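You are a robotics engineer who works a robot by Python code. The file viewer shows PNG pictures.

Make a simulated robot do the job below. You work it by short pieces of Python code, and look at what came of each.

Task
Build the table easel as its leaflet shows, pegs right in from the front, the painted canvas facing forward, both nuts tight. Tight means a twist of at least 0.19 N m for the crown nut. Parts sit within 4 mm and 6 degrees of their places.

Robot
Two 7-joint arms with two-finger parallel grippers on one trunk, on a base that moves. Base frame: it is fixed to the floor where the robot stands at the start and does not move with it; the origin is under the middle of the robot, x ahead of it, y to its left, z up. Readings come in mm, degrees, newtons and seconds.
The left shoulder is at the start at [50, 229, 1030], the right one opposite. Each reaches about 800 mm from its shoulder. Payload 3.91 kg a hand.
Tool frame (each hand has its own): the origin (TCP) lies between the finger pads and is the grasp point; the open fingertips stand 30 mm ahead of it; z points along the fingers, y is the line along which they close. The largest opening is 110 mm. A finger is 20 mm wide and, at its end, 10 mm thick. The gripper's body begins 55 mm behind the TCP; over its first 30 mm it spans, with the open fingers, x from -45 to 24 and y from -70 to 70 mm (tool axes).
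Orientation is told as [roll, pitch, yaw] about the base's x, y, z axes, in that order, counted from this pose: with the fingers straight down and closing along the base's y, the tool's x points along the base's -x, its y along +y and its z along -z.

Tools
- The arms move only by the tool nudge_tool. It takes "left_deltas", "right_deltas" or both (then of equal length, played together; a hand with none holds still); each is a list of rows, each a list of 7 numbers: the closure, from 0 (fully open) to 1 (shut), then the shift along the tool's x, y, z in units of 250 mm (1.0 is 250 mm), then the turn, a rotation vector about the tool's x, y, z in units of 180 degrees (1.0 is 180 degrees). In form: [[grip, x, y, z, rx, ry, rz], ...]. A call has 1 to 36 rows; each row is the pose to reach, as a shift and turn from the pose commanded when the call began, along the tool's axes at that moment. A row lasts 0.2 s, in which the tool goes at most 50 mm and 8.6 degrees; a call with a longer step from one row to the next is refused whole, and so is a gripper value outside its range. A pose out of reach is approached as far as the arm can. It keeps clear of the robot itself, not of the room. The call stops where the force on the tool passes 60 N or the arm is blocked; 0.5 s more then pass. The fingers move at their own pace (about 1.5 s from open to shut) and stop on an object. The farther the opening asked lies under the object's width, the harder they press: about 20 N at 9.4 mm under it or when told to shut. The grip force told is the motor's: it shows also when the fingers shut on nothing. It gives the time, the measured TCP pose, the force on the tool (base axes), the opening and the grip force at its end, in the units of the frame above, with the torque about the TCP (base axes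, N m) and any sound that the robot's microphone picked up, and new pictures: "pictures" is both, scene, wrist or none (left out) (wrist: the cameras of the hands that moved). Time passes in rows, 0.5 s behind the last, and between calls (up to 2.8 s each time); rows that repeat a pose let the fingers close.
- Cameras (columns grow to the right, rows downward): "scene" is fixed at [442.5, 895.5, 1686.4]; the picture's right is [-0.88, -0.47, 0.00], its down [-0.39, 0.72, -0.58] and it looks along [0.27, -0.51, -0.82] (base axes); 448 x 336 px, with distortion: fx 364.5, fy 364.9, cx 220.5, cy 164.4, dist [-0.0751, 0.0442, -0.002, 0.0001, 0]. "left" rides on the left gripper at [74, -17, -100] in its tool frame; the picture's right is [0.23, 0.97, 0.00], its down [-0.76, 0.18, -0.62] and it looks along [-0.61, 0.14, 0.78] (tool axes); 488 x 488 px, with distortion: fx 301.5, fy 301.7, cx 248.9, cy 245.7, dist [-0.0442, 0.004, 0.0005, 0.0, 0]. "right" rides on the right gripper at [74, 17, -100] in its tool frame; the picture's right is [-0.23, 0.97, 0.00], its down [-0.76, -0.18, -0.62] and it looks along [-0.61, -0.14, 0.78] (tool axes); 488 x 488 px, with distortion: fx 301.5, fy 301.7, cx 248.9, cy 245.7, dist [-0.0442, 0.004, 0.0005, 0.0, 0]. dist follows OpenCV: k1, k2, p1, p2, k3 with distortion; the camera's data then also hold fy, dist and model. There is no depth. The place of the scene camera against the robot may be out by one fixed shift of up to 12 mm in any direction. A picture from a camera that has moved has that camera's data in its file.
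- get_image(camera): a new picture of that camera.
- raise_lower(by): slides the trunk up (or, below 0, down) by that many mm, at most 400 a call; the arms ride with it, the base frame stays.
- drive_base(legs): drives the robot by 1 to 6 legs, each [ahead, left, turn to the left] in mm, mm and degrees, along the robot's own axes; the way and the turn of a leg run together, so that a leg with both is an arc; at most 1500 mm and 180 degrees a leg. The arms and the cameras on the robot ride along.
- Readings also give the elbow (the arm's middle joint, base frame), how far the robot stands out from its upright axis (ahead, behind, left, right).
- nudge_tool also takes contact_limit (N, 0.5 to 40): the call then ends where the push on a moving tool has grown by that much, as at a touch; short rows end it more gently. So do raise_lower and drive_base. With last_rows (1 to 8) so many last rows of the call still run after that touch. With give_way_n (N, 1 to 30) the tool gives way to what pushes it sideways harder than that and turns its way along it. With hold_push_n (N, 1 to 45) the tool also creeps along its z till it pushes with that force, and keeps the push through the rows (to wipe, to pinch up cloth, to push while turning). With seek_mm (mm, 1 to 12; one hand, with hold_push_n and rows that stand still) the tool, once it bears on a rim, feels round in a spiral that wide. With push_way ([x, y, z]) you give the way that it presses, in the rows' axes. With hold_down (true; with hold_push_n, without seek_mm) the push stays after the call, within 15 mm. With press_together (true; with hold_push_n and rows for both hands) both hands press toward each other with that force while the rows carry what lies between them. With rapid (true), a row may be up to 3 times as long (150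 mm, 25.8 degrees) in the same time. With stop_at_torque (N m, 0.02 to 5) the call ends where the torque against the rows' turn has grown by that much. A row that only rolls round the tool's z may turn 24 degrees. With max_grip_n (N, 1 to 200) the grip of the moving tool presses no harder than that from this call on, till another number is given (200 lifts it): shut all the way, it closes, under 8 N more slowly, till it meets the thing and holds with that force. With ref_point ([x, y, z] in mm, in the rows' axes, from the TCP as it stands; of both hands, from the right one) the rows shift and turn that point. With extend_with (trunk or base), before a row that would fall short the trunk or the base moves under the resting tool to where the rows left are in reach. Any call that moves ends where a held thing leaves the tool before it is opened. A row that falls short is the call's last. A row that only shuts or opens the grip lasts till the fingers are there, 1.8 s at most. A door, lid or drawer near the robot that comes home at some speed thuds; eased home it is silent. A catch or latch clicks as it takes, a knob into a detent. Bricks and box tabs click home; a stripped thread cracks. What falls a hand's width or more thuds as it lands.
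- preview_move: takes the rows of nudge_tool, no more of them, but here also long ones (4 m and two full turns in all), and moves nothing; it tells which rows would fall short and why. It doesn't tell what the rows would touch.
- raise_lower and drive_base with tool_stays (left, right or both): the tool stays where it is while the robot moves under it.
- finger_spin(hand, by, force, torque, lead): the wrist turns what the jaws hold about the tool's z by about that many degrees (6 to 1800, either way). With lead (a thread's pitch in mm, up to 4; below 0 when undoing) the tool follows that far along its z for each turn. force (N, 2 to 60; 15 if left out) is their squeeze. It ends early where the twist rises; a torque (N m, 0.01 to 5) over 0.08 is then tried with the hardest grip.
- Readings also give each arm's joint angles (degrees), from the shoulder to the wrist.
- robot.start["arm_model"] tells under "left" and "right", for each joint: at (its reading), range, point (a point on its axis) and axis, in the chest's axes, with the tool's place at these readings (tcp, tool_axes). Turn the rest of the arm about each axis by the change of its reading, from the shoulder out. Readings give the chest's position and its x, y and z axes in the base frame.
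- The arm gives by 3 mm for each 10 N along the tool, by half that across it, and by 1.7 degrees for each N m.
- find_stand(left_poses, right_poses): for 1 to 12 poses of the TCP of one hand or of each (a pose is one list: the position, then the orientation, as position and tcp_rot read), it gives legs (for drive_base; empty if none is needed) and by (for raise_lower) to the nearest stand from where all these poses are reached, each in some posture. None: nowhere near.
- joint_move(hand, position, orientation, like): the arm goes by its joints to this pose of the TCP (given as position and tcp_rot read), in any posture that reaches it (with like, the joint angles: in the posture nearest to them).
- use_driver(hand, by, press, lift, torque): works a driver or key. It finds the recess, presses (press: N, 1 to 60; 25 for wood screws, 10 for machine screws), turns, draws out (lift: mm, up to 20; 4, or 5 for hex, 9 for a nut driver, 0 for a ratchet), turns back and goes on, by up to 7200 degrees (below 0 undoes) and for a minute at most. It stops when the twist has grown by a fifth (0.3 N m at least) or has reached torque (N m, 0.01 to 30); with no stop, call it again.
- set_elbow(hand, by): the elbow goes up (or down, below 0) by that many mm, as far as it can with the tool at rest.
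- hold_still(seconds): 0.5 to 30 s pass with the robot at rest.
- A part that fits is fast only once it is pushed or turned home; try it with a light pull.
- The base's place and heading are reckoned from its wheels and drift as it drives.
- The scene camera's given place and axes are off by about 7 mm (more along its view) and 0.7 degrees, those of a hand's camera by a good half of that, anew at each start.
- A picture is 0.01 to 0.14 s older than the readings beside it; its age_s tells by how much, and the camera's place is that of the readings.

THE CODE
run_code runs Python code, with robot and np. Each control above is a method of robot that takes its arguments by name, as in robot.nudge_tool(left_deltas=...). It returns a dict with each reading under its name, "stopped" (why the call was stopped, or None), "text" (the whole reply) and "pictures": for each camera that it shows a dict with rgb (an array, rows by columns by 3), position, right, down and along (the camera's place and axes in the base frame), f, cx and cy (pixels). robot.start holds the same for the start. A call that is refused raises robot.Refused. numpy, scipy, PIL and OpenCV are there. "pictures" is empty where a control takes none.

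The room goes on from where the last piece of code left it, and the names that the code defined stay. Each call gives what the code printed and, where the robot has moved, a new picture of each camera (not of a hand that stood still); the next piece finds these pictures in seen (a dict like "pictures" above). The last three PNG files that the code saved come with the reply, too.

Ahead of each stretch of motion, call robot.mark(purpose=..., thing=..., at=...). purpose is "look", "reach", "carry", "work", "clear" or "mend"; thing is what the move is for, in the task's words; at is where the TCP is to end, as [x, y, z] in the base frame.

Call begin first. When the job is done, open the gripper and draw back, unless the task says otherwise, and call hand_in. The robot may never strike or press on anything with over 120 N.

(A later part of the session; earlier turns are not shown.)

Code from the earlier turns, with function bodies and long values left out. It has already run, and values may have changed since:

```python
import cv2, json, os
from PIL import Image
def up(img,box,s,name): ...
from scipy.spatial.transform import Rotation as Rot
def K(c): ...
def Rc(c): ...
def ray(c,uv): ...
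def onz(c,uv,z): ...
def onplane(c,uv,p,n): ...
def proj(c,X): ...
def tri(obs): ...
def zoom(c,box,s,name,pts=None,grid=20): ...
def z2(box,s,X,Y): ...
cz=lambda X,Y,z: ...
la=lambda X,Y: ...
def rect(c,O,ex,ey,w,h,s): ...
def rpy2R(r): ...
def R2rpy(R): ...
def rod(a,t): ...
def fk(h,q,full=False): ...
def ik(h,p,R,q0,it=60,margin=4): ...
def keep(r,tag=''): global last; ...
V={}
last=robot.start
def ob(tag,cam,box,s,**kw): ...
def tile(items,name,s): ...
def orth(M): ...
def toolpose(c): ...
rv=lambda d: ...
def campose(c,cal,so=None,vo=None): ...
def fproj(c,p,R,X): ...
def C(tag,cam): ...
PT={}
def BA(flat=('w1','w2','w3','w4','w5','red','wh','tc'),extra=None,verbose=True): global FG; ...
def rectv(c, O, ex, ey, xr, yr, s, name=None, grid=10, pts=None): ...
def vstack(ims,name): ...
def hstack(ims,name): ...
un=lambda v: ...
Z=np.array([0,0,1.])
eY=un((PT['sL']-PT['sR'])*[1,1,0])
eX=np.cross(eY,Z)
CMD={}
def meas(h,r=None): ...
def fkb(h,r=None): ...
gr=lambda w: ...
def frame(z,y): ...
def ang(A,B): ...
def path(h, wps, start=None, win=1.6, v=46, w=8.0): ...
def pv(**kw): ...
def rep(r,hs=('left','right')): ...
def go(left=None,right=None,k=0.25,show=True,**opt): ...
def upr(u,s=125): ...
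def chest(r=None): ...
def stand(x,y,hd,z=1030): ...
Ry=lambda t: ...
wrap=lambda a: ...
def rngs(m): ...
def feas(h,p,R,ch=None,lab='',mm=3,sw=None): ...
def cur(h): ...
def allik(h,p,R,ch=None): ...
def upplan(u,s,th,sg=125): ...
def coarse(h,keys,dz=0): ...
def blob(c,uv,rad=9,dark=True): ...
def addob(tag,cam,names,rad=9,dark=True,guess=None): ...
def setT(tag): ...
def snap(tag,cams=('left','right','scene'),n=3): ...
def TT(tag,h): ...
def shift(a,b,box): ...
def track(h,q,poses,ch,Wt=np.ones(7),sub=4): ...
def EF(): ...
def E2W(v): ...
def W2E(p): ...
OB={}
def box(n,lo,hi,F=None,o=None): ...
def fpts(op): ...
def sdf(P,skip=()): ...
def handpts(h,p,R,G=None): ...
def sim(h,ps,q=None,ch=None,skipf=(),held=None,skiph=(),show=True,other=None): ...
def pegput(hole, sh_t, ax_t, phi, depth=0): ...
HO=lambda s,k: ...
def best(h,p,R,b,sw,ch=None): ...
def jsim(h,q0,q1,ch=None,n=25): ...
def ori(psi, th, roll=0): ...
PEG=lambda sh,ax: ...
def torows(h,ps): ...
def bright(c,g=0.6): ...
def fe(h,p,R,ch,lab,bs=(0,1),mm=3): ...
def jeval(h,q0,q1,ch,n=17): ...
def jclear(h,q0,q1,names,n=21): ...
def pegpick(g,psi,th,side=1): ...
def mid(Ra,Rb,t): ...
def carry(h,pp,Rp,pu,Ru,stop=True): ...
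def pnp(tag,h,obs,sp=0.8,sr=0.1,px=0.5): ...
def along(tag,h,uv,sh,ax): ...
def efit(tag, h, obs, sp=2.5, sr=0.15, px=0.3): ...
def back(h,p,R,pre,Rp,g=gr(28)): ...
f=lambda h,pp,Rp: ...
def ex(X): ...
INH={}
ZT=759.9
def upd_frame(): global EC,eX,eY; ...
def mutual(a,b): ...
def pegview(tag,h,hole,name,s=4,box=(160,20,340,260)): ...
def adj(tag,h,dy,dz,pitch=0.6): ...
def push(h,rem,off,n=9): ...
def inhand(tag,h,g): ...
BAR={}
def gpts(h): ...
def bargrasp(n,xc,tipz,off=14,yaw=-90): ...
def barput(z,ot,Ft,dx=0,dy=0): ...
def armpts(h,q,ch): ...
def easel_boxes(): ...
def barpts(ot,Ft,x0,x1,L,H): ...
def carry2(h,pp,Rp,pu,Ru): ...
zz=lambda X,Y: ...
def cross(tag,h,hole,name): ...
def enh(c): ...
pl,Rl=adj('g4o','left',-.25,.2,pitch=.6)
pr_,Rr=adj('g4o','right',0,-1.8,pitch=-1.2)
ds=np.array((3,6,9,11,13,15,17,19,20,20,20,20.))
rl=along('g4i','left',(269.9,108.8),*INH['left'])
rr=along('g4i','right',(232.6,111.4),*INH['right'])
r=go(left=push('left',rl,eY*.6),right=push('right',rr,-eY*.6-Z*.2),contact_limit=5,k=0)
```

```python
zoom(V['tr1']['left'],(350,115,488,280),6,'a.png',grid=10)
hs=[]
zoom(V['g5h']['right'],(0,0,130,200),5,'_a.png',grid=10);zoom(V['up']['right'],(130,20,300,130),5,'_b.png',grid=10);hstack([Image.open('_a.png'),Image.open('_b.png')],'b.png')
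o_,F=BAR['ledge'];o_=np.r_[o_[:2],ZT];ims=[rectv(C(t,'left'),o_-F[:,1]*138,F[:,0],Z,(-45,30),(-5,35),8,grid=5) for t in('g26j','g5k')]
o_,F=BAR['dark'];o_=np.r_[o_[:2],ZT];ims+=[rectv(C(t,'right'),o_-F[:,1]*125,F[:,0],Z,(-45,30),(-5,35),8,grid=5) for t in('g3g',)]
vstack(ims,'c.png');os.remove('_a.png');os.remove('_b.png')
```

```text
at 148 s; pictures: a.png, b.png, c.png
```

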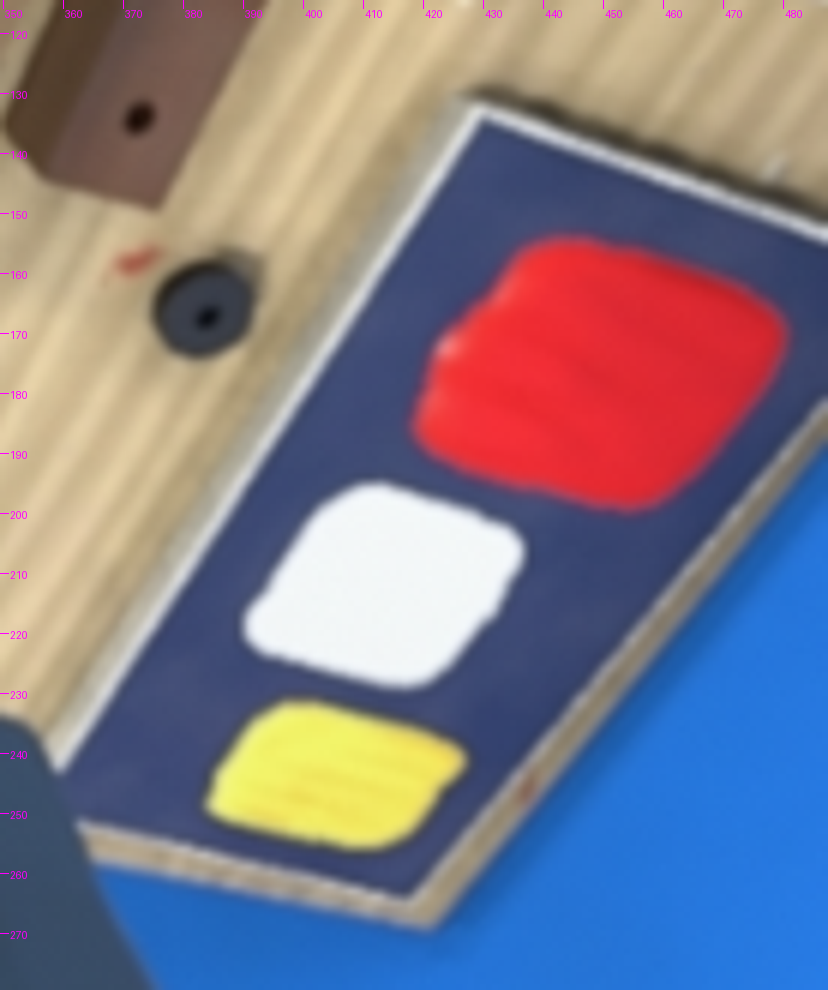

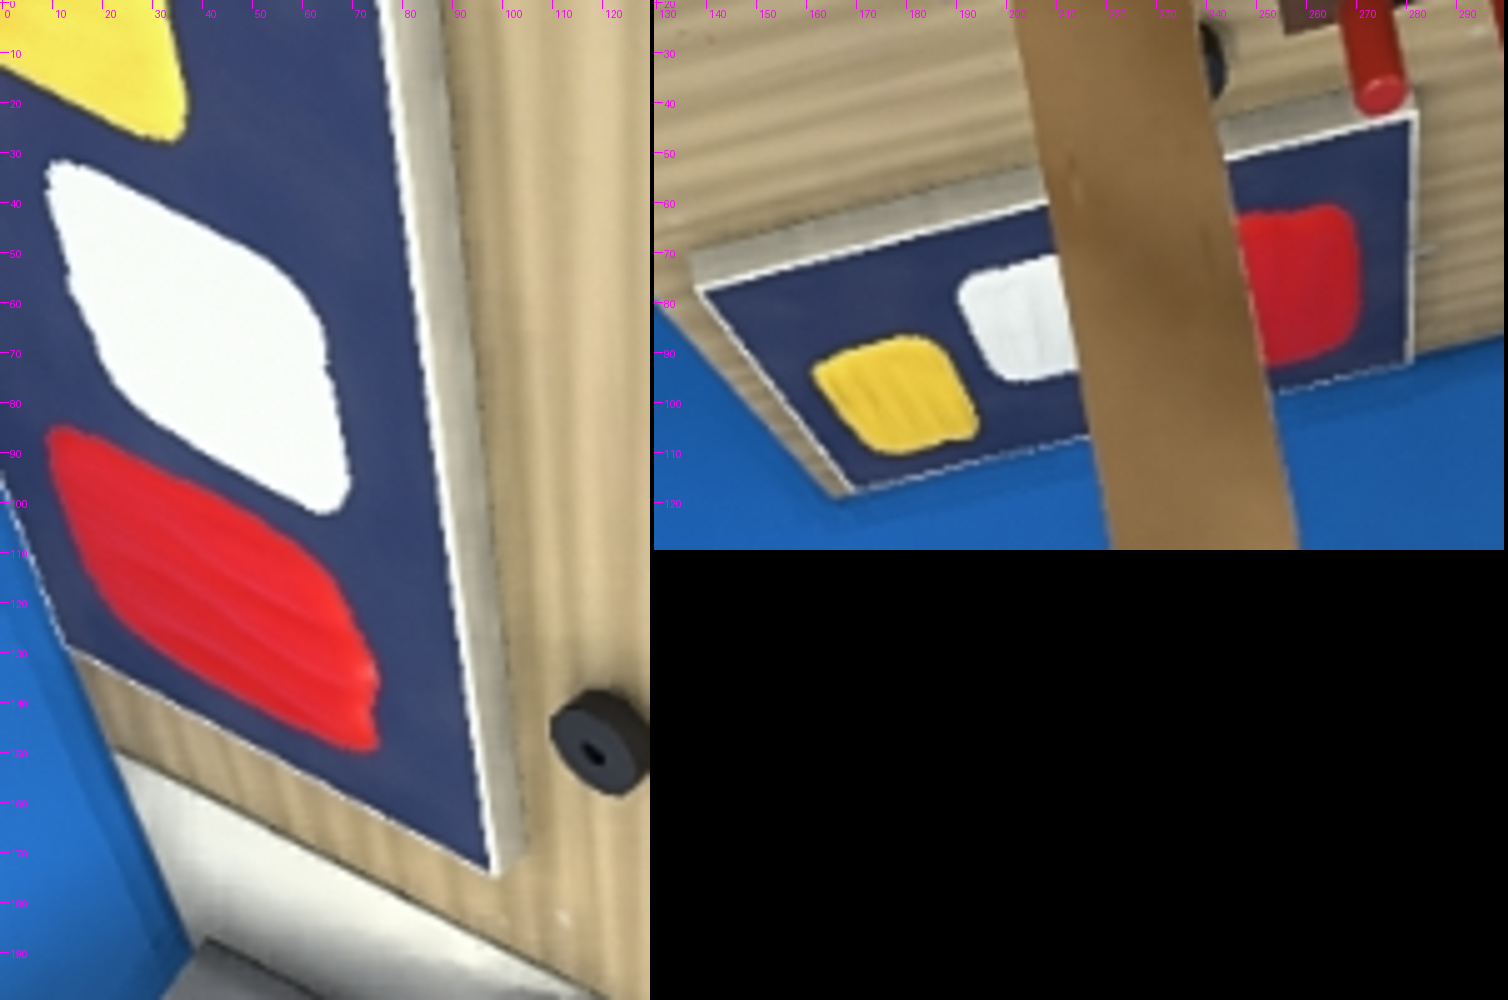

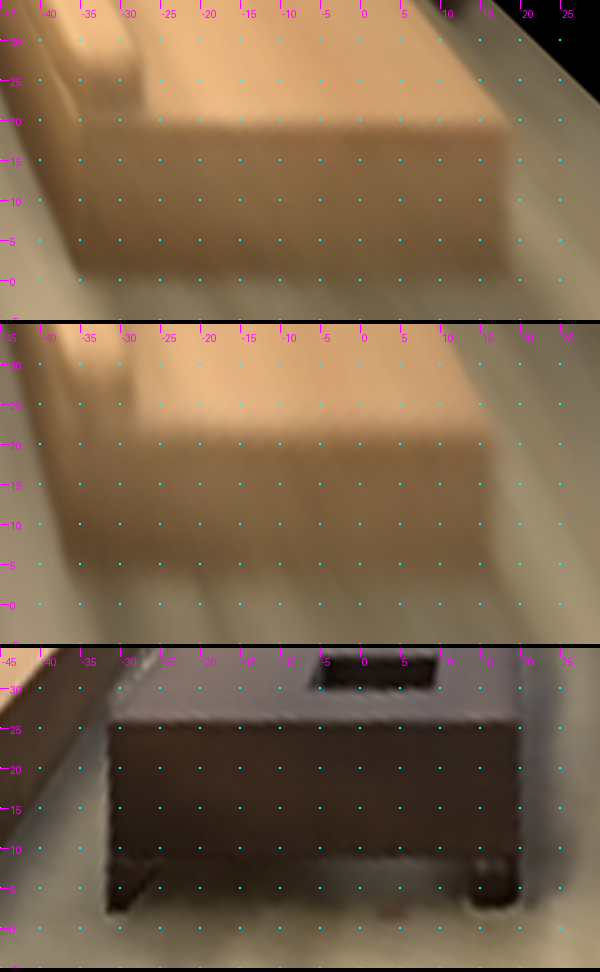

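```python
A_=lambda X,Y:(C('tr1','left'),z2((350,115),6,X,Y));B_=lambda X,Y:(C('g5h','right'),z2((0,0),5,X,Y));U_=lambda X,Y:(C('up','right'),z2((130,20),5,X-654,Y));S_=lambda X,Y:(C('start','scene'),z2((100,50),5,X,Y));R1=lambda X,Y:(C('s1','right'),z2((130,190),4,X,Y))
CV={}
for n,o in dict(NL=[A_(481,103),B_(495,877),U_(1417,113),R1(581,387)],NR=[U_(697,289),R1(84,451),S_(495,92)],FL=[B_(66,648),U_(1413,362)],FR=[A_(415,908),U_(853,492),S_(330,37)],tFR=[A_(431,932),U_(838,498),S_(308,30)]).items():
    X,e=tri(o);CV[n]=X;print(n,X,W2E(X),e)
print(np.linalg.norm(CV['NL']-CV['NR']),np.linalg.norm(CV['NL']-CV['FL']),np.linalg.norm(CV['FR']-CV['NR']))
print('table corners',PT['tc'],W2E(PT['tc']),W2E(onz(C('s1','left'),z2((150,10),4,715,160),ZT)))
c=C('start','scene')
for u in((262,85),(300,95),(375,115),(263,75),(262,60)): print(u,onz(c,u,0))
c=C('start','right')
for u in((100,252),(0,108),(145,277),(245,253),(105,240),(250,108)): print(u,onz(c,u,0))
zoom(V['start']['scene'],(230,0,448,170),4,'a.png');zoom(V['start']['right'],(0,60,280,340),3,'b.png')
```

```text
NL [997.6 224.5 772.5] [274.8 -24.5  12.6] [1.5, 0.4, 1.1, 0.6]
NR [1005.9  -15.1  772.9] [ 261.  -263.8   13. ] [0.4, 0.9, 0.5]
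FL [1145.4  230.   773.2] [422.4 -32.6  13.3] [0.0, 0.0]
FR [1149.2   -7.6  776.9] [ 404.3 -269.5   17. ] [2.6, 1.2, 2.0]
tFR [1180.1  -23.3  761.2] [ 433.7 -288.     1.3] [1.4, 0.2, 1.5]
239.70876202740214 147.85903151706825 143.49560719137972
table corners [585.2 -65.3 759.5] [-162.5 -275.2   -0.4] [-146.   466.4    0. ]
(262, 85) [1027.2 -850.5    0. ]
(300, 95) [ 769.7 -884.6    0. ]
(375, 115) [ 284.2 -949.5   -0. ]
(263, 75) [1061.2 -944.5   -0. ]
(262, 60) [ 1131.1 -1085.9    -0. ]
(100, 252) [1098.4 -923.3    0. ]
(0, 108) [ 390.1 -929.5    0. ]
(145, 277) [1312.3 -778.8    0. ]
(245, 253) [1277.  -219.3    0. ]
(105, 240) [1036.3 -859.3    0. ]
(250, 108) [617.7 -39.3   0. ]
at 148 s; pictures: a.png, b.png
```

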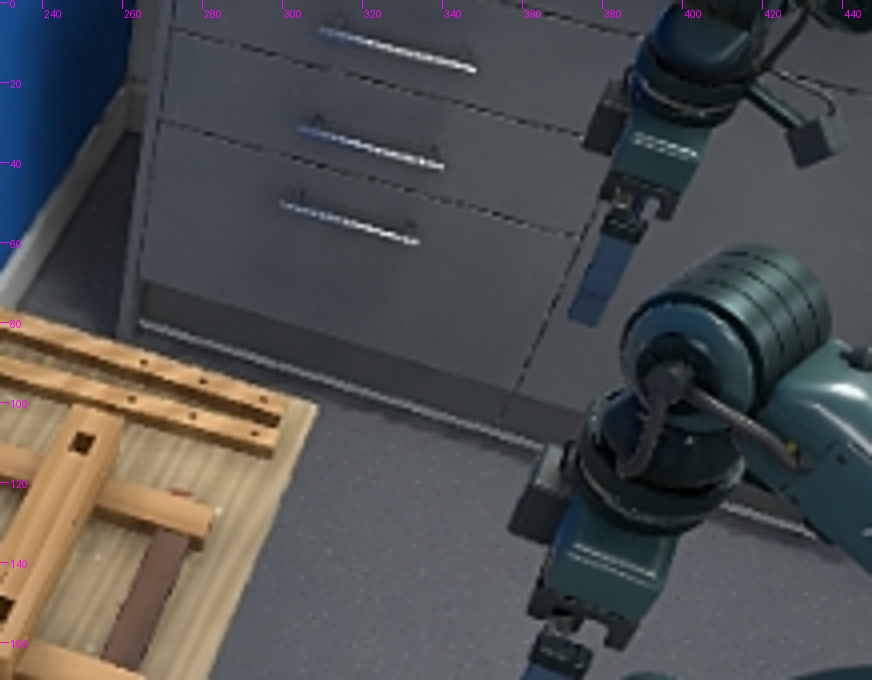

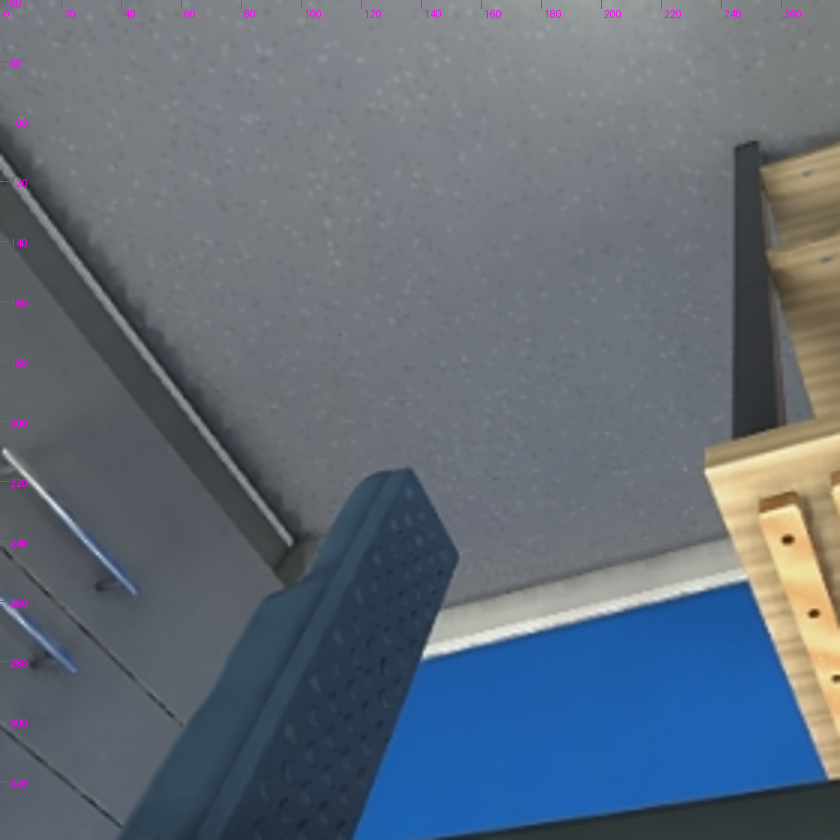

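```python
box('pegL2',[-33,83,143],[38,97,157]);box('pegR2',[-33,-97,143],[38,-83,157]);OB.pop('pegs')
o_,F=BAR['ledge'];box('ledge',[-34,-138,0],[20,138,28],F,np.r_[o_[:2],ZT])
pg,Rg,ot,Ft=bargrasp('ledge',-7,7,19)
pL,RL=CMD['left'];pR,RR=CMD['right']
pL=pL+eX*.7;pR=pR-eX*.8-Z*.6
w=[(pL-eX*26+Z*22,RL,None,.6),(E2W([-70,200,205]),mid(RL,Rg,.35),gr(45)),(pg+Z*110-eX*15,Rg,gr(63)),(pg+Z*40,Rg,None,.5)]
psl=path('left',w,start=(pL,RL,gr(28)));sl=sim('left',psl)
w=[(pR-eX*26+Z*22,RR,None,.6),(E2W([-55,-200,185]),RR),(E2W([-25,-300,160]),RR)]
psr=path('right',w,start=(pR,RR,gr(28)));sr=sim('right',psr)
q=pv(left=psl,right=psr)
if 'every row' in q['text']:
    robot.mark(purpose='clear',thing='last two pegs',at=pL.tolist())
    go(left=[(pL,RL,1.),(pL,RL,gr(28))],right=[(pR,RR,1.),(pR,RR,gr(28))],show=False,k=0)
    robot.mark(purpose='reach',thing='ledge',at=pg.tolist())
    r=go(left=psl,right=psr);v=snap('ldh')
    c=C('ldh','left');o_,F=BAR['ledge'];rectv(c,o_,-F[:,1],F[:,0],(-70,150),(-60,90),5,'a.png')
```

```text
left 19 rows err 0.0 margin 9 (j4 row 5) arm (125.3, 'upL', 6, 9) hand (38.1, 'upL', 148, 0) fing (6.9, 'pegL2', 9, 0) held None qend [86, 46, -116, 85, 90, -61, -50]
right 8 rows err 0.0 margin 7 (j4 row 3) arm (133.0, 'upR', 7, 0) hand (32.2, 'upR', 148, 0) fing (6.6, 'pegR2', 18, 0) held None qend [85, 75, -116, 127, 23, -50, -99]
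19 rows: every row is in reach
t 153.2 stopped: None
left p [725.1 522.4 835.6] rpy [ -0.2   0.  -84.7] | -cmd [ 2.2 -0.4 -1.3] [-0.02, 0.2, -0.06] fk-cmd [ 2.5  1.3 -1.9] 
   F [0.6, -0.2, 0.1] T [-0.02, 0.0, 0.01] open 62.5 gf 0.0 q [84.8, 46.2, -115.0, 83.9, 89.3, -61.1, -50.6] elb [495.4, 655.8, 1173.9]
right p [723.9 -77.3 920.4] rpy [  -0.2   42.7 -174.8] | -cmd [-0.5  0.1  0.5] [0.09, -0.04, 0.06] fk-cmd [ 0.2  1.4 -0.5] 
   F [0.3, 0.5, -0.3] T [-0.01, -0.01, 0.0] open 27.9 gf 0.0 q [83.6, 75.2, -113.7, 126.5, 23.5, -50.1, -99.6] elb [442.5, -315.8, 1181.4]
   left joints allow a turn about the tool's z of: [120.0, -220.0]
   right joints allow a turn about the tool's z of: [280.0, -80.0]
   chest position: [257.3, 193.7, 1199.5]
at 153 s; pictures: scene, right, left, a.png
```

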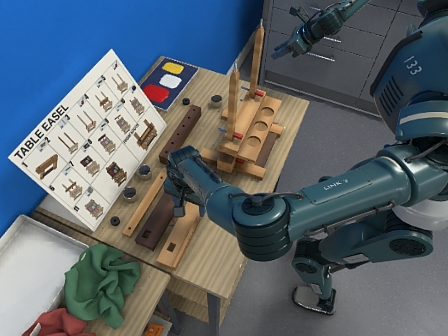

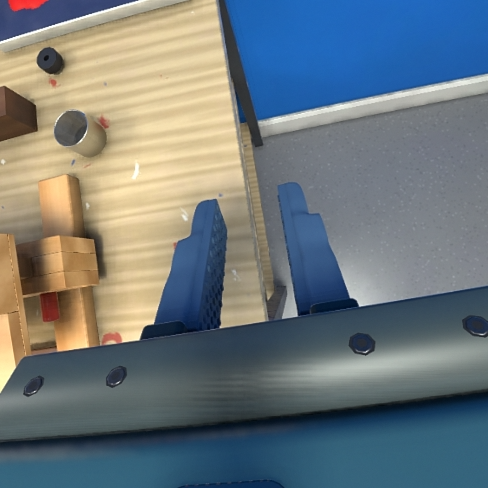

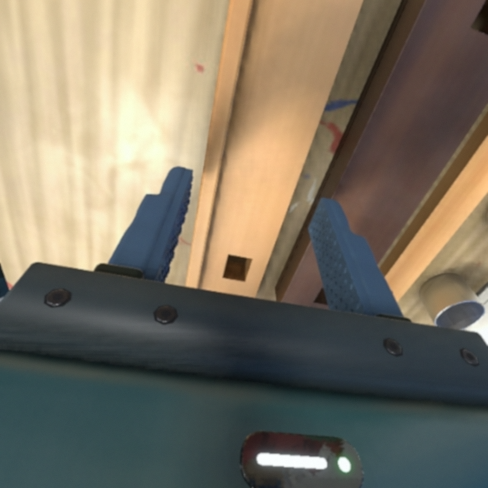

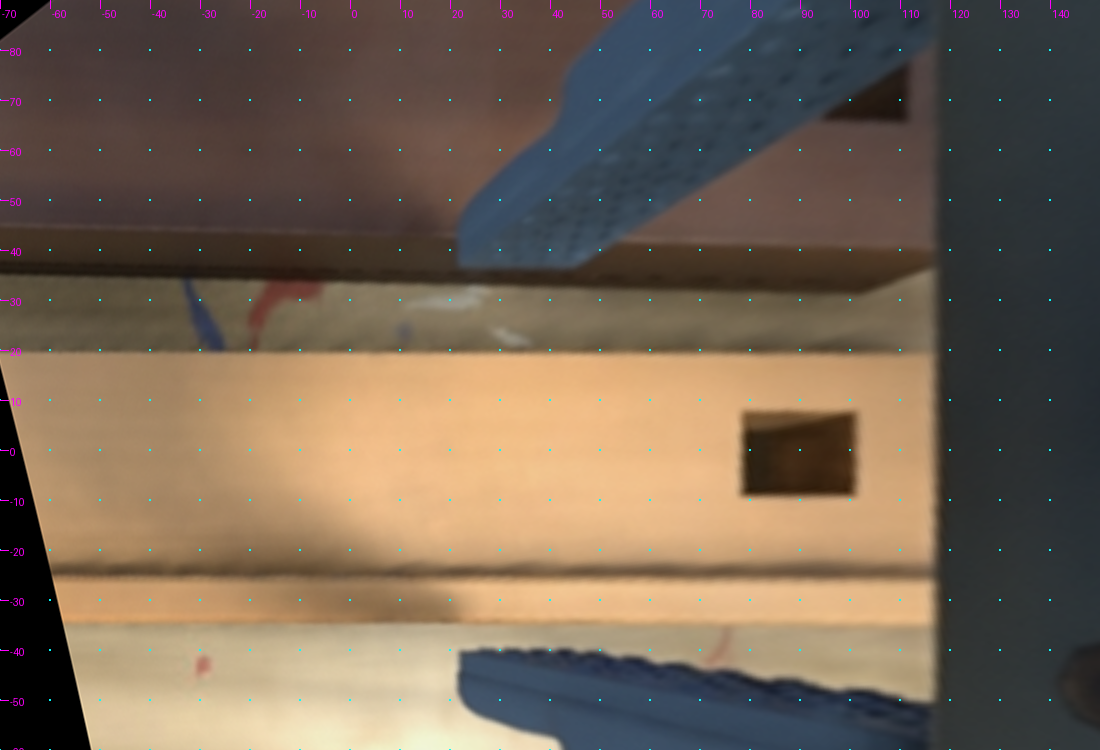

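```python
pT,RT=TT('ldh','left');CMD['left']=((pT+CMD['left'][0])/2,orth(RT+CMD['left'][1]))
r=go(left=path('left',[(pg+Z*22,Rg,gr(63),.4),(pg,Rg,None,.25)])+[(pg,Rg,1.)]);v=snap('ldg',n=4)
c=C('ldg','left');o_,F=BAR['ledge'];rectv(c,o_,-F[:,1],F[:,0],(-60,110),(-60,60),4,'a.png')
c=C('ldg','right');print(proj(c,[PT['w1'],PT['nut1']]),blob(c,proj(c,PT['nut1'])[0],7))
rectv(c,E2W([0,0,65]),-eY,eX,(70,160),(-60,50),7,'b.png',grid=5)
c=C('ldg','scene');ims=[]
for s in(-1,1):
    P_=[E2W([0,90*s,z]) for z in(394,370,360,250,150)]+[E2W([a,90*s+b,358]) for a in(-8,8) for b in(-11,11)];u=proj(c,P_);x,y=u[0].astype(int)
    zoom(c,(x-20,y-8,x+20,y+52),12,'_t.png',pts=u,grid=10);ims.append(Image.open('_t.png').copy())
hstack(ims,'c.png');os.remove('_t.png')
```

```text
t 155.4 stopped: None
left p [722.1 524.3 798.4] rpy [ -0.2   0.  -84.7] | -cmd [-0.8  1.5  1.5] [-0.02, 0.2, -0.06] fk-cmd [-0.5  0.5  2.7] 
   F [0.2, 0.4, 0.2] T [-0.01, 0.02, 0.0] open 53.7 gf 19.6 q [82.3, 43.8, -117.9, 80.5, 89.7, -56.4, -51.1] elb [504.1, 644.8, 1155.7]
   left joints allow a turn about the tool's z of: [120.0, -220.0]
   chest position: [256.4, 192.7, 1196.8]
[[135.  171.5]
 [ 45.5  58.6]] (np.float64(45.86270501545044), np.float64(57.46356073211314))
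at 155 s; pictures: scene, left, a.png, b.png, c.png
```

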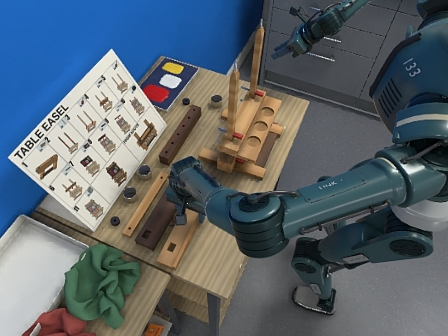

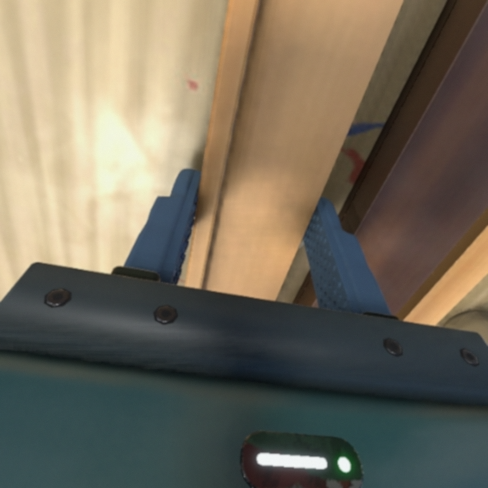

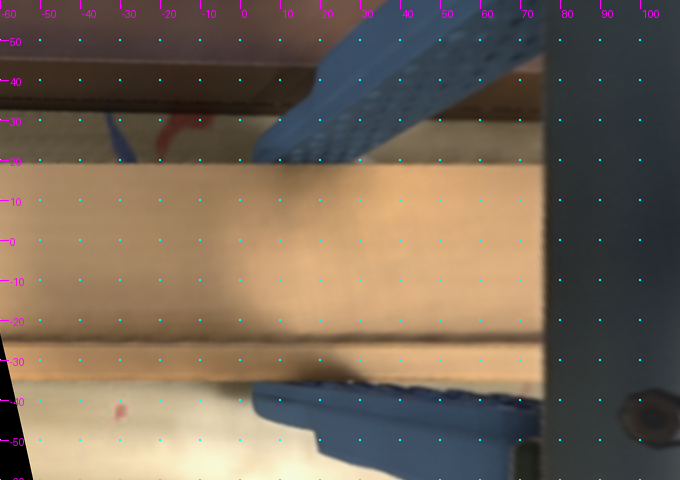

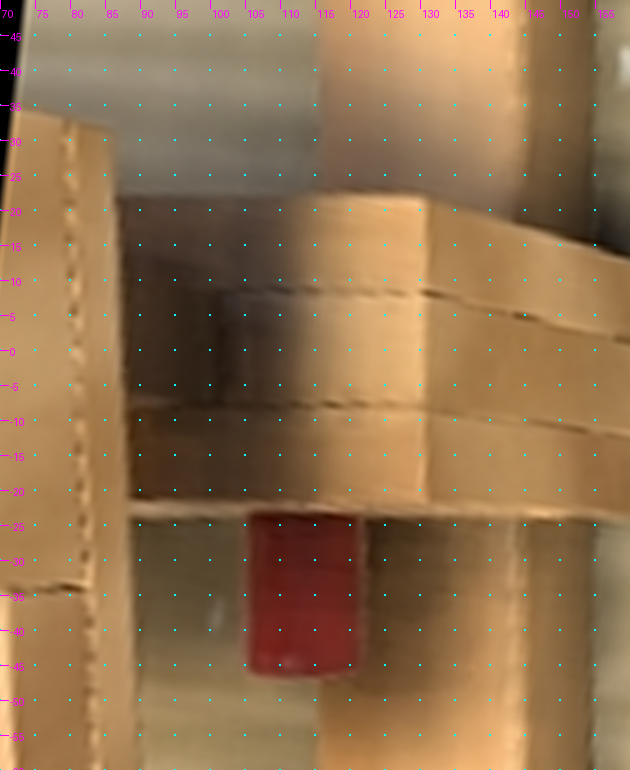

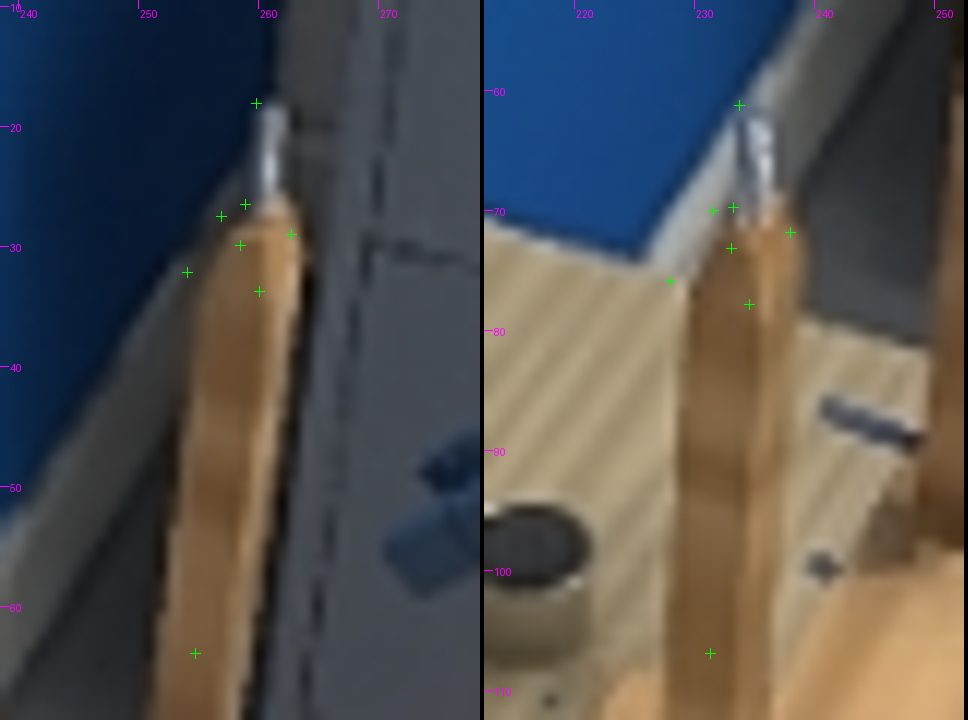

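```python
pT,RT=TT('ldg','left');CMD['left']=((pT+CMD['left'][0])/2,orth(RT+CMD['left'][1]));pT,RT=CMD['left']
o_,F=BAR['ledge'];ot=RT.T@(np.r_[o_[:2],ZT]-TT('ldg','left')[0]);Ft=RT.T@F;print(ot);ot[1]=7.0
lean=lambda z:-2.8*(z-40)/350
pt,Rt=barput(402,ot,Ft,lean(402),-.6)
w2=[(pT+Z*35,RT,1,.6),(E2W([0,262,300]),Rt),(pt+eY*262+Z*2,Rt),(pt+eY*225+Z*14,Rt),(pt+Z*14+eY*15,Rt),(pt+Z*12,Rt,1,.4),(pt,Rt,1,.25)]
ps2=path('left',w2,v=40);s2=sim('left',ps2,skipf=('ledge',),held=barpts(ot,Ft,-34,20,138,28),skiph=('ledge','table'))
ps=[barput(z,ot,Ft,lean(z),-.6)+(1,) for z in list(np.arange(390,154,-10))];s3=sim('left',ps,q=s2['q'])
q=pv(left=ps2)
if 'every row' in q['text'] and s2['held'][0]>5:
    robot.mark(purpose='carry',thing='ledge',at=barput(156.5,ot,Ft)[0].tolist())
    r=go(left=ps2);v=snap('ldo',n=4);cur('left')
    pT,RT=TT('ldo','left');print('ledge at',W2E(pT+RT@ot),np.degrees(Rot.from_matrix(EF().T@RT@Ft).as_rotvec()).round(2).tolist())
    s3=sim('left',ps)
    tile([(V['ldg']['left'],(140,0,420,300)),(V['ldo']['left'],(140,0,420,300))],'a.png',2)
```

```text
[18.3  7.8 38.4]
left 21 rows err 0.0 margin 14 (j6 row 11) arm (163.8, 'upL', 6, 5) hand (72.6, 'ledge', 117, 0) fing (16.3, 'table', 28, 0) held (7.0, 'stL', 406, 20) qend [121, 5, -98, 72, 121, -95, -24]
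left 24 rows err 0.0 margin 21 (j6 row 0) arm (15.7, 'stL', 12, 23) hand (7.2, 'upL', 148, 23) fing (39.3, 'trayBar', 28, 23) held None qend [101, 5, -113, 83, 104, -70, -17]
21 rows: every row is in reach
t 159.9 stopped: None
left p [ 712.5  203.2 1200.1] rpy [ -0.3   0.  -84.7] | -cmd [-1.2 -0.7 -0.2] [-0.01, 0.23, 0.06] fk-cmd [-0.8 -1.2 -0. ] 
   F [0.1, -0.1, -2.2] T [-0.05, 0.02, 0.04] open 53.7 gf 19.9 q [120.3, 5.4, -97.3, 72.1, 120.1, -95.5, -23.1] elb [556.2, 459.0, 1351.3]
   left joints allow a turn about the tool's z of: [150.0, -210.0]
   chest position: [257.2, 193.1, 1197.5]
left branch 1 swivel 110.0 err 1.4
ledge at [ -4.   -1.4 401.8] [0.01, 0.1, 0.03]
left 24 rows err 0.0 margin 21 (j6 row 0) arm (14.7, 'stL', 12, 23) hand (7.2, 'upL', 148, 23) fing (39.3, 'trayBar', 28, 23) held None qend [100, 6, -112, 83, 103, -71, -16]
at 160 s; pictures: scene, left, a.png
```

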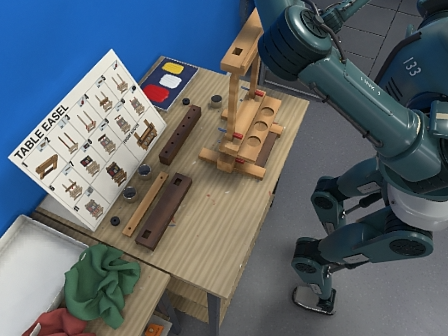

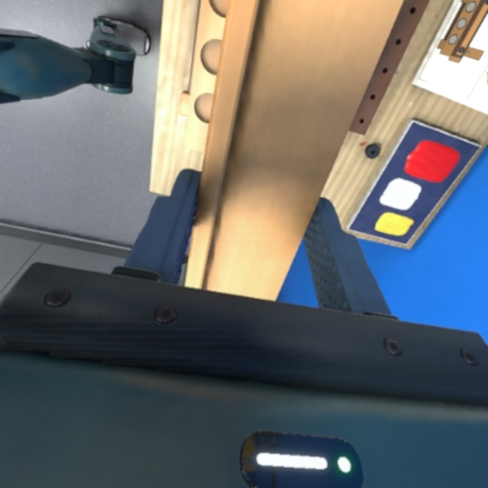

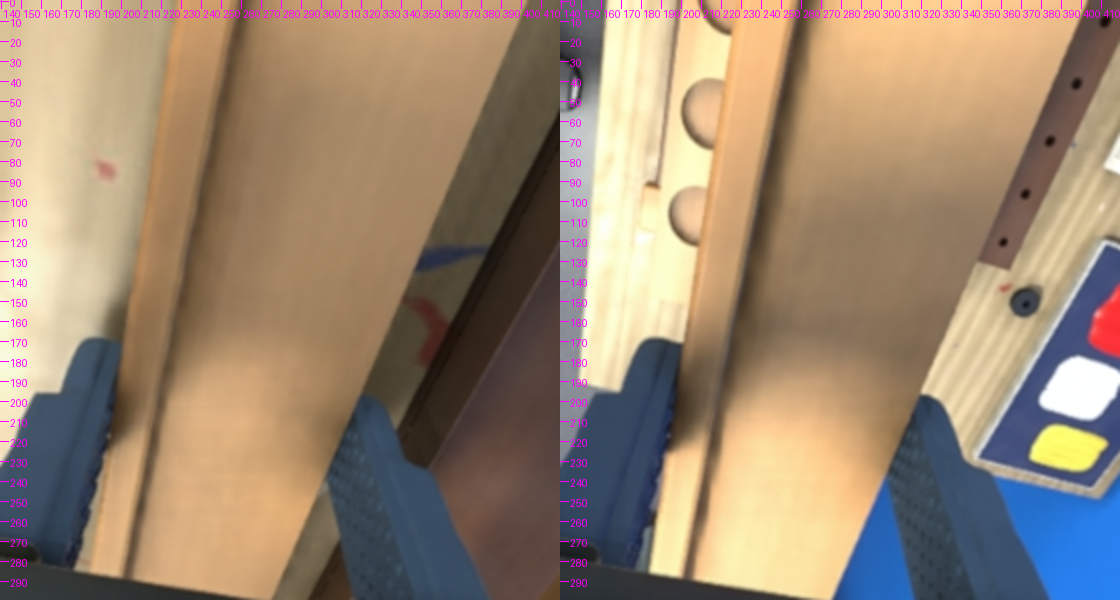

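```python
r=keep(robot.set_elbow(hand='left',by=35));cur('left')
pT,RT=TT('ldo','left');CMD['left']=((pT+CMD['left'][0])/2,orth(RT+CMD['left'][1]))
ps=[barput(z,ot,Ft,lean(z),-.6)+(1,) for z in [398,392,385,378,371,364,357,350]+list(np.arange(340,174,-10))+[170,165,161,158,155,153]];s3=sim('left',ps)
r=go(left=ps,contact_limit=6,k=0)
v=snap('ld2');pT,RT=TT('ld2','left');print('ledge at',W2E(pT+RT@ot),sdf(armpts('left',last['left_joint angles'],chest())))
```

```text
left branch 1 swivel 125.0 err 1.4
left 31 rows err 0.0 margin 22 (j3 row 30) arm (26.2, 'stL', 12, 30) hand (7.2, 'upL', 148, 27) fing (32.3, 'trayBar', 28, 30) held None qend [108, 0, -125, 83, 116, -60, -20]
t 171.3 stopped: None
left p [716.1 204.5 954. ] rpy [  0.2  -0.1 -84.7] | -cmd [0.4 0.4 2.7] [-0.07, -0.28, 0.06] fk-cmd [1.1 1.2 2. ] 
   F [-1.3, 1.4, 3.8] T [0.01, 0.06, 0.0] open 53.7 gf 19.9 q [108.3, 0.6, -124.8, 82.7, 115.6, -60.3, -19.8] elb [583.2, 435.7, 1286.2]
   left joints allow a turn about the tool's z of: [150.0, -210.0]
   chest position: [256.7, 194.0, 1197.3]
ledge at [ -0.3  -0.4 154.8] (26.4, 'stL', 12)
at 171 s; pictures: scene, left
```

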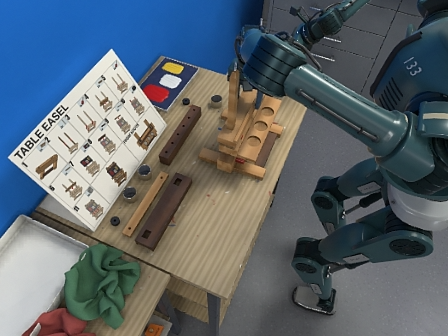

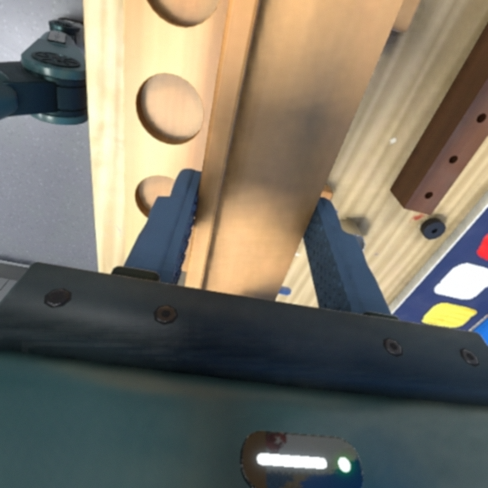

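```python
c=C('ldg','right');zoom(c,(220,50,488,170),5,'a.png')
for u in((265,136.5),(375,115.5),(485,94),(257,146)): print(u,onz(c,u,0))
c=C('start','right')
for u in((146,263),(243,239),(97,241),(0,111)): print('s',u,onz(c,u,0))
X,e=tri([(C('start','right'),z2((0,60),3,136,594)),(C('start','scene'),z2((230,0),4,298,129))]);print('handle end',X,e)
X,e=tri([(C('start','right'),z2((0,60),3,3,451)),(C('start','scene'),z2((230,0),4,419,243))]);print('handle',X,e)
X,e=tri([(C('start','right'),z2((0,60),3,136,594)),(C('start','scene'),z2((230,0),4,281,203))]);print('handle end',X,e)
print(last['stands out'])
```

```text
(265, 136.5) [1175.8  -33.3    0. ]
(375, 115.5) [1196.9 -415.9    0. ]
(485, 94) [1223.  -778.7    0. ]
(257, 146) [1145.    -1.7    0. ]
s (146, 263) [1221.2 -729.6    0. ]
s (243, 239) [1189.5 -207.8    0. ]
s (97, 241) [1032.4 -900.9    0. ]
s (0, 111) [ 399.1 -937.     0. ]
handle end [ 781.3 -720.1  522.4] [45.5, 45.5]
handle [ 622.7 -826.   384.2] [0.0, 0.0]
handle end [ 820.7 -809.2  387.4] [0.0, 0.0]
[515.0, 295.0, 295.0, 590.0]
at 171 s; pictures: a.png
```

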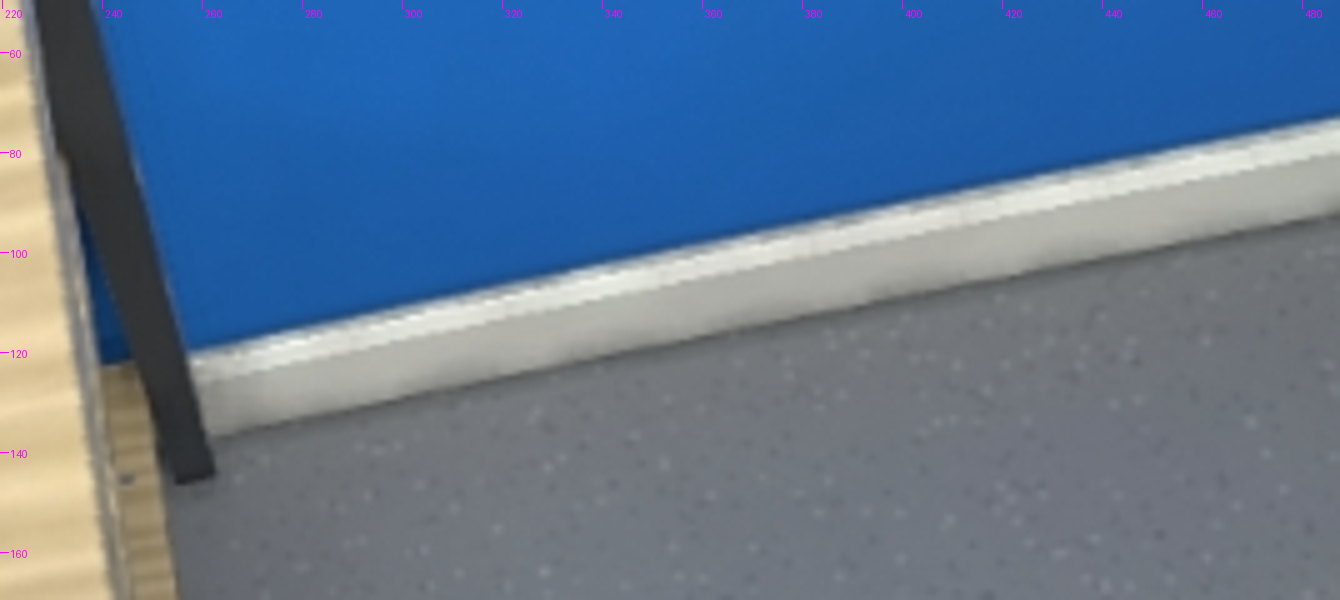

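```python
TF=rv([0,0,4.04]);TO=np.array([585.2,-65.3,ZT]);tX,tY=TF[:,0],TF[:,1]
box('table',[0,0,-760],[597,1500,0],TF,TO);box('wall',[600,-1200,-760],[700,1500,1500],TF,TO);box('cab',[-900,-1300,-760],[520,-760,300],TF,TO)
OB.pop('ledge');box('ledgeOn',[-34,-138,156],[20,138,176]);box('lip',[-34,-138,176],[-26,138,184])
box('cupA',[-18,-18,0],[18,18,36],TF,np.array([872,108,ZT]))
cy=un((CV['NL']-CV['NR'])*[1,1,0]);CF=np.stack([np.cross(cy,Z),cy,Z],1);cx=CF[:,0];CC=np.r_[((CV['NL']+CV['NR'])/2)[:2],ZT]+cx*74;print(CC,np.degrees(np.arctan2(cx[1],cx[0])))
def canvas_keys(side):
    Rh_=frame(cy-Z,cx)                         # hook: 45 deg, camera on top
    if Rh_[2,0]<0: Rh_=Rh_@rv([0,0,180])
    tip=CC+cy*122+Z*3;ph_=tip-Rh_@np.array([-10,0,30.])
    Rpi=frame(cy,Z*side)                       # side +1: camera toward the wall
    edge=CC-cy*(120+66)+Z*6.5-cx*(22 if side>0 else 0);ppi=edge+cy*10
    Rpl=frame(eY,-eX*side);ppl=E2W([-15,-133,176+74-(22 if side>0 else 0)])
    Rn=ori(90,0,180 if side>0 else 0);pn=np.r_[PT['nut1'][:2],ZT+33]
    return [(ph_+Z*50,Rh_,.3),(ph_,Rh_,.3),(ph_-cy*66,Rh_,.3),(ph_-cy*70+Z*40,Rh_,.3),(ppi-cy*50+Z*70-cx*20,mid(Rh_,Rpi,.8),.7),(ppi-cy*55,Rpi,.7),(ppi,Rpi,.7),(ppi+Z*70,Rpi,.9),(ppi+Z*170-cx*100-cy*130,mid(Rpi,Rpl,.4),.9),(ppl+Z*30-eY*190+eX*60,Rpl,.9),(ppl+Z*30-eY*170-eX*20,Rpl,.9),(ppl+Z*30-eX*20,Rpl,.9),(ppl,Rpl,.9),(ppl-eY*55,Rpl,.7)],(pn,Rn)
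for side in(1,-1):
    K_,(pn,Rn)=canvas_keys(side);print('side',side,K_[6][1][:,0].round(1),K_[-1][1][:,0].round(1))
    for st in((600,-400,90),(560,-420,75),(660,-430,90),(600,-460,80)):
        ch=stand(*st,1198);print(st)
        for i in(1,6,9,12,13): fe('right',K_[i][0],K_[i][1],ch,'k%d'%i,(1,))
        fe('right',pn,Rn,ch,'nut',(1,))
```

```text
[1075.7  107.3  759.9] 1.9774115140453945
side 1 [-1. -0.  0.] [ 0. -0. -1.]
(600, -400, 90)
   k1 q4=51 b1[(-10, 70), (120, 125), (135, 145)][69, -28, 168]
   k6 q4=77 b1[(-10, 60), (90, 175)][160, -43, -48]
   k9 q4=150 b1[]
   k12 q4=119 b1[(-10, 125)][-43, -71, 94]
   k13 q4=128 b1[(-10, 120)][-48, -78, 94]
   nut q4=53 b1[(-10, 5), (70, 130)][62, -79, -169]
(560, -420, 75)
   k1 OUT
   k6 q4=64 b1[(-10, 50), (80, 160)][-158, -41, -69]
   k9 q4=142 b1[]
   k12 q4=106 b1[(-10, 130)][-40, -55, 95]
   k13 q4=117 b1[(-10, 130)][-43, -60, 94]
   nut OUT
(660, -430, 90)
   k1 q4=51 b1[(-10, 40), (90, 140)][66, -20, -167]
   k6 q4=83 b1[(-10, 45), (75, 170)][-155, -36, -84]
   k9 q4=145 b1[]
   k12 q4=110 b1[(-10, 130)][-39, -75, 94]
   k13 q4=119 b1[(-10, 130)][-42, -83, 93]
   nut q4=44 b1[(-10, -10), (60, 135)][63, -77, -166]
(600, -460, 80)
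   k1 OUT
   k6 q4=68 b1[(-10, 45), (70, 160)][-160, -36, -73]
   k9 q4=139 b1[(-10, 115)][-50, -65, 90]
   k12 q4=100 b1[(-10, 135)][-38, -58, 95]
   k13 q4=111 b1[(-10, 130)][-41, -64, 94]
   nut OUT
side -1 [1. 0. 0.] [0. 0. 1.]
(600, -400, 90)
   k1 q4=51 b1[(-10, 70), (120, 125), (135, 145)][69, -28, 168]
   k6 q4=73 b1[(-10, 60), (90, 175)][159, -45, 134]
   k9 q4=154 b1[]
   k12 q4=122 b1[(-5, 125)][-40, -72, -89]
   k13 q4=131 b1[(-10, 120)][-45, -79, -89]
   nut q4=53 b1[(-10, 140)][62, -79, 11]
(560, -420, 75)
   k1 OUT
   k6 q4=59 b1[(-10, 50), (85, 165)][-155, -45, 112]
   k9 q4=145 b1[]
   k12 q4=109 b1[(5, 135)][-36, -56, -88]
   k13 q4=120 b1[(5, 130)][-39, -61, -89]
   nut OUT
(660, -430, 90)
   k1 q4=51 b1[(-10, 40), (90, 140)][66, -20, -167]
   k6 q4=80 b1[(-10, 50), (80, 175)][-154, -38, 98]
   k9 q4=149 b1[]
   k12 q4=112 b1[(-10, 135)][-36, -76, -89]
   k13 q4=122 b1[(-10, 130)][-40, -85, -89]
   nut q4=44 b1[(-10, 140)][63, -77, 14]
(600, -460, 80)
   k1 OUT
   k6 q4=64 b1[(-10, 45), (75, 160)][-158, -39, 109]
   k9 q4=143 b1[]
   k12 q4=103 b1[(-5, 135)][-35, -59, -88]
   k13 q4=114 b1[(-5, 135)][-37, -65, -89]
   nut OUT
at 171 s; pictures: none, as the robot has not moved
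```

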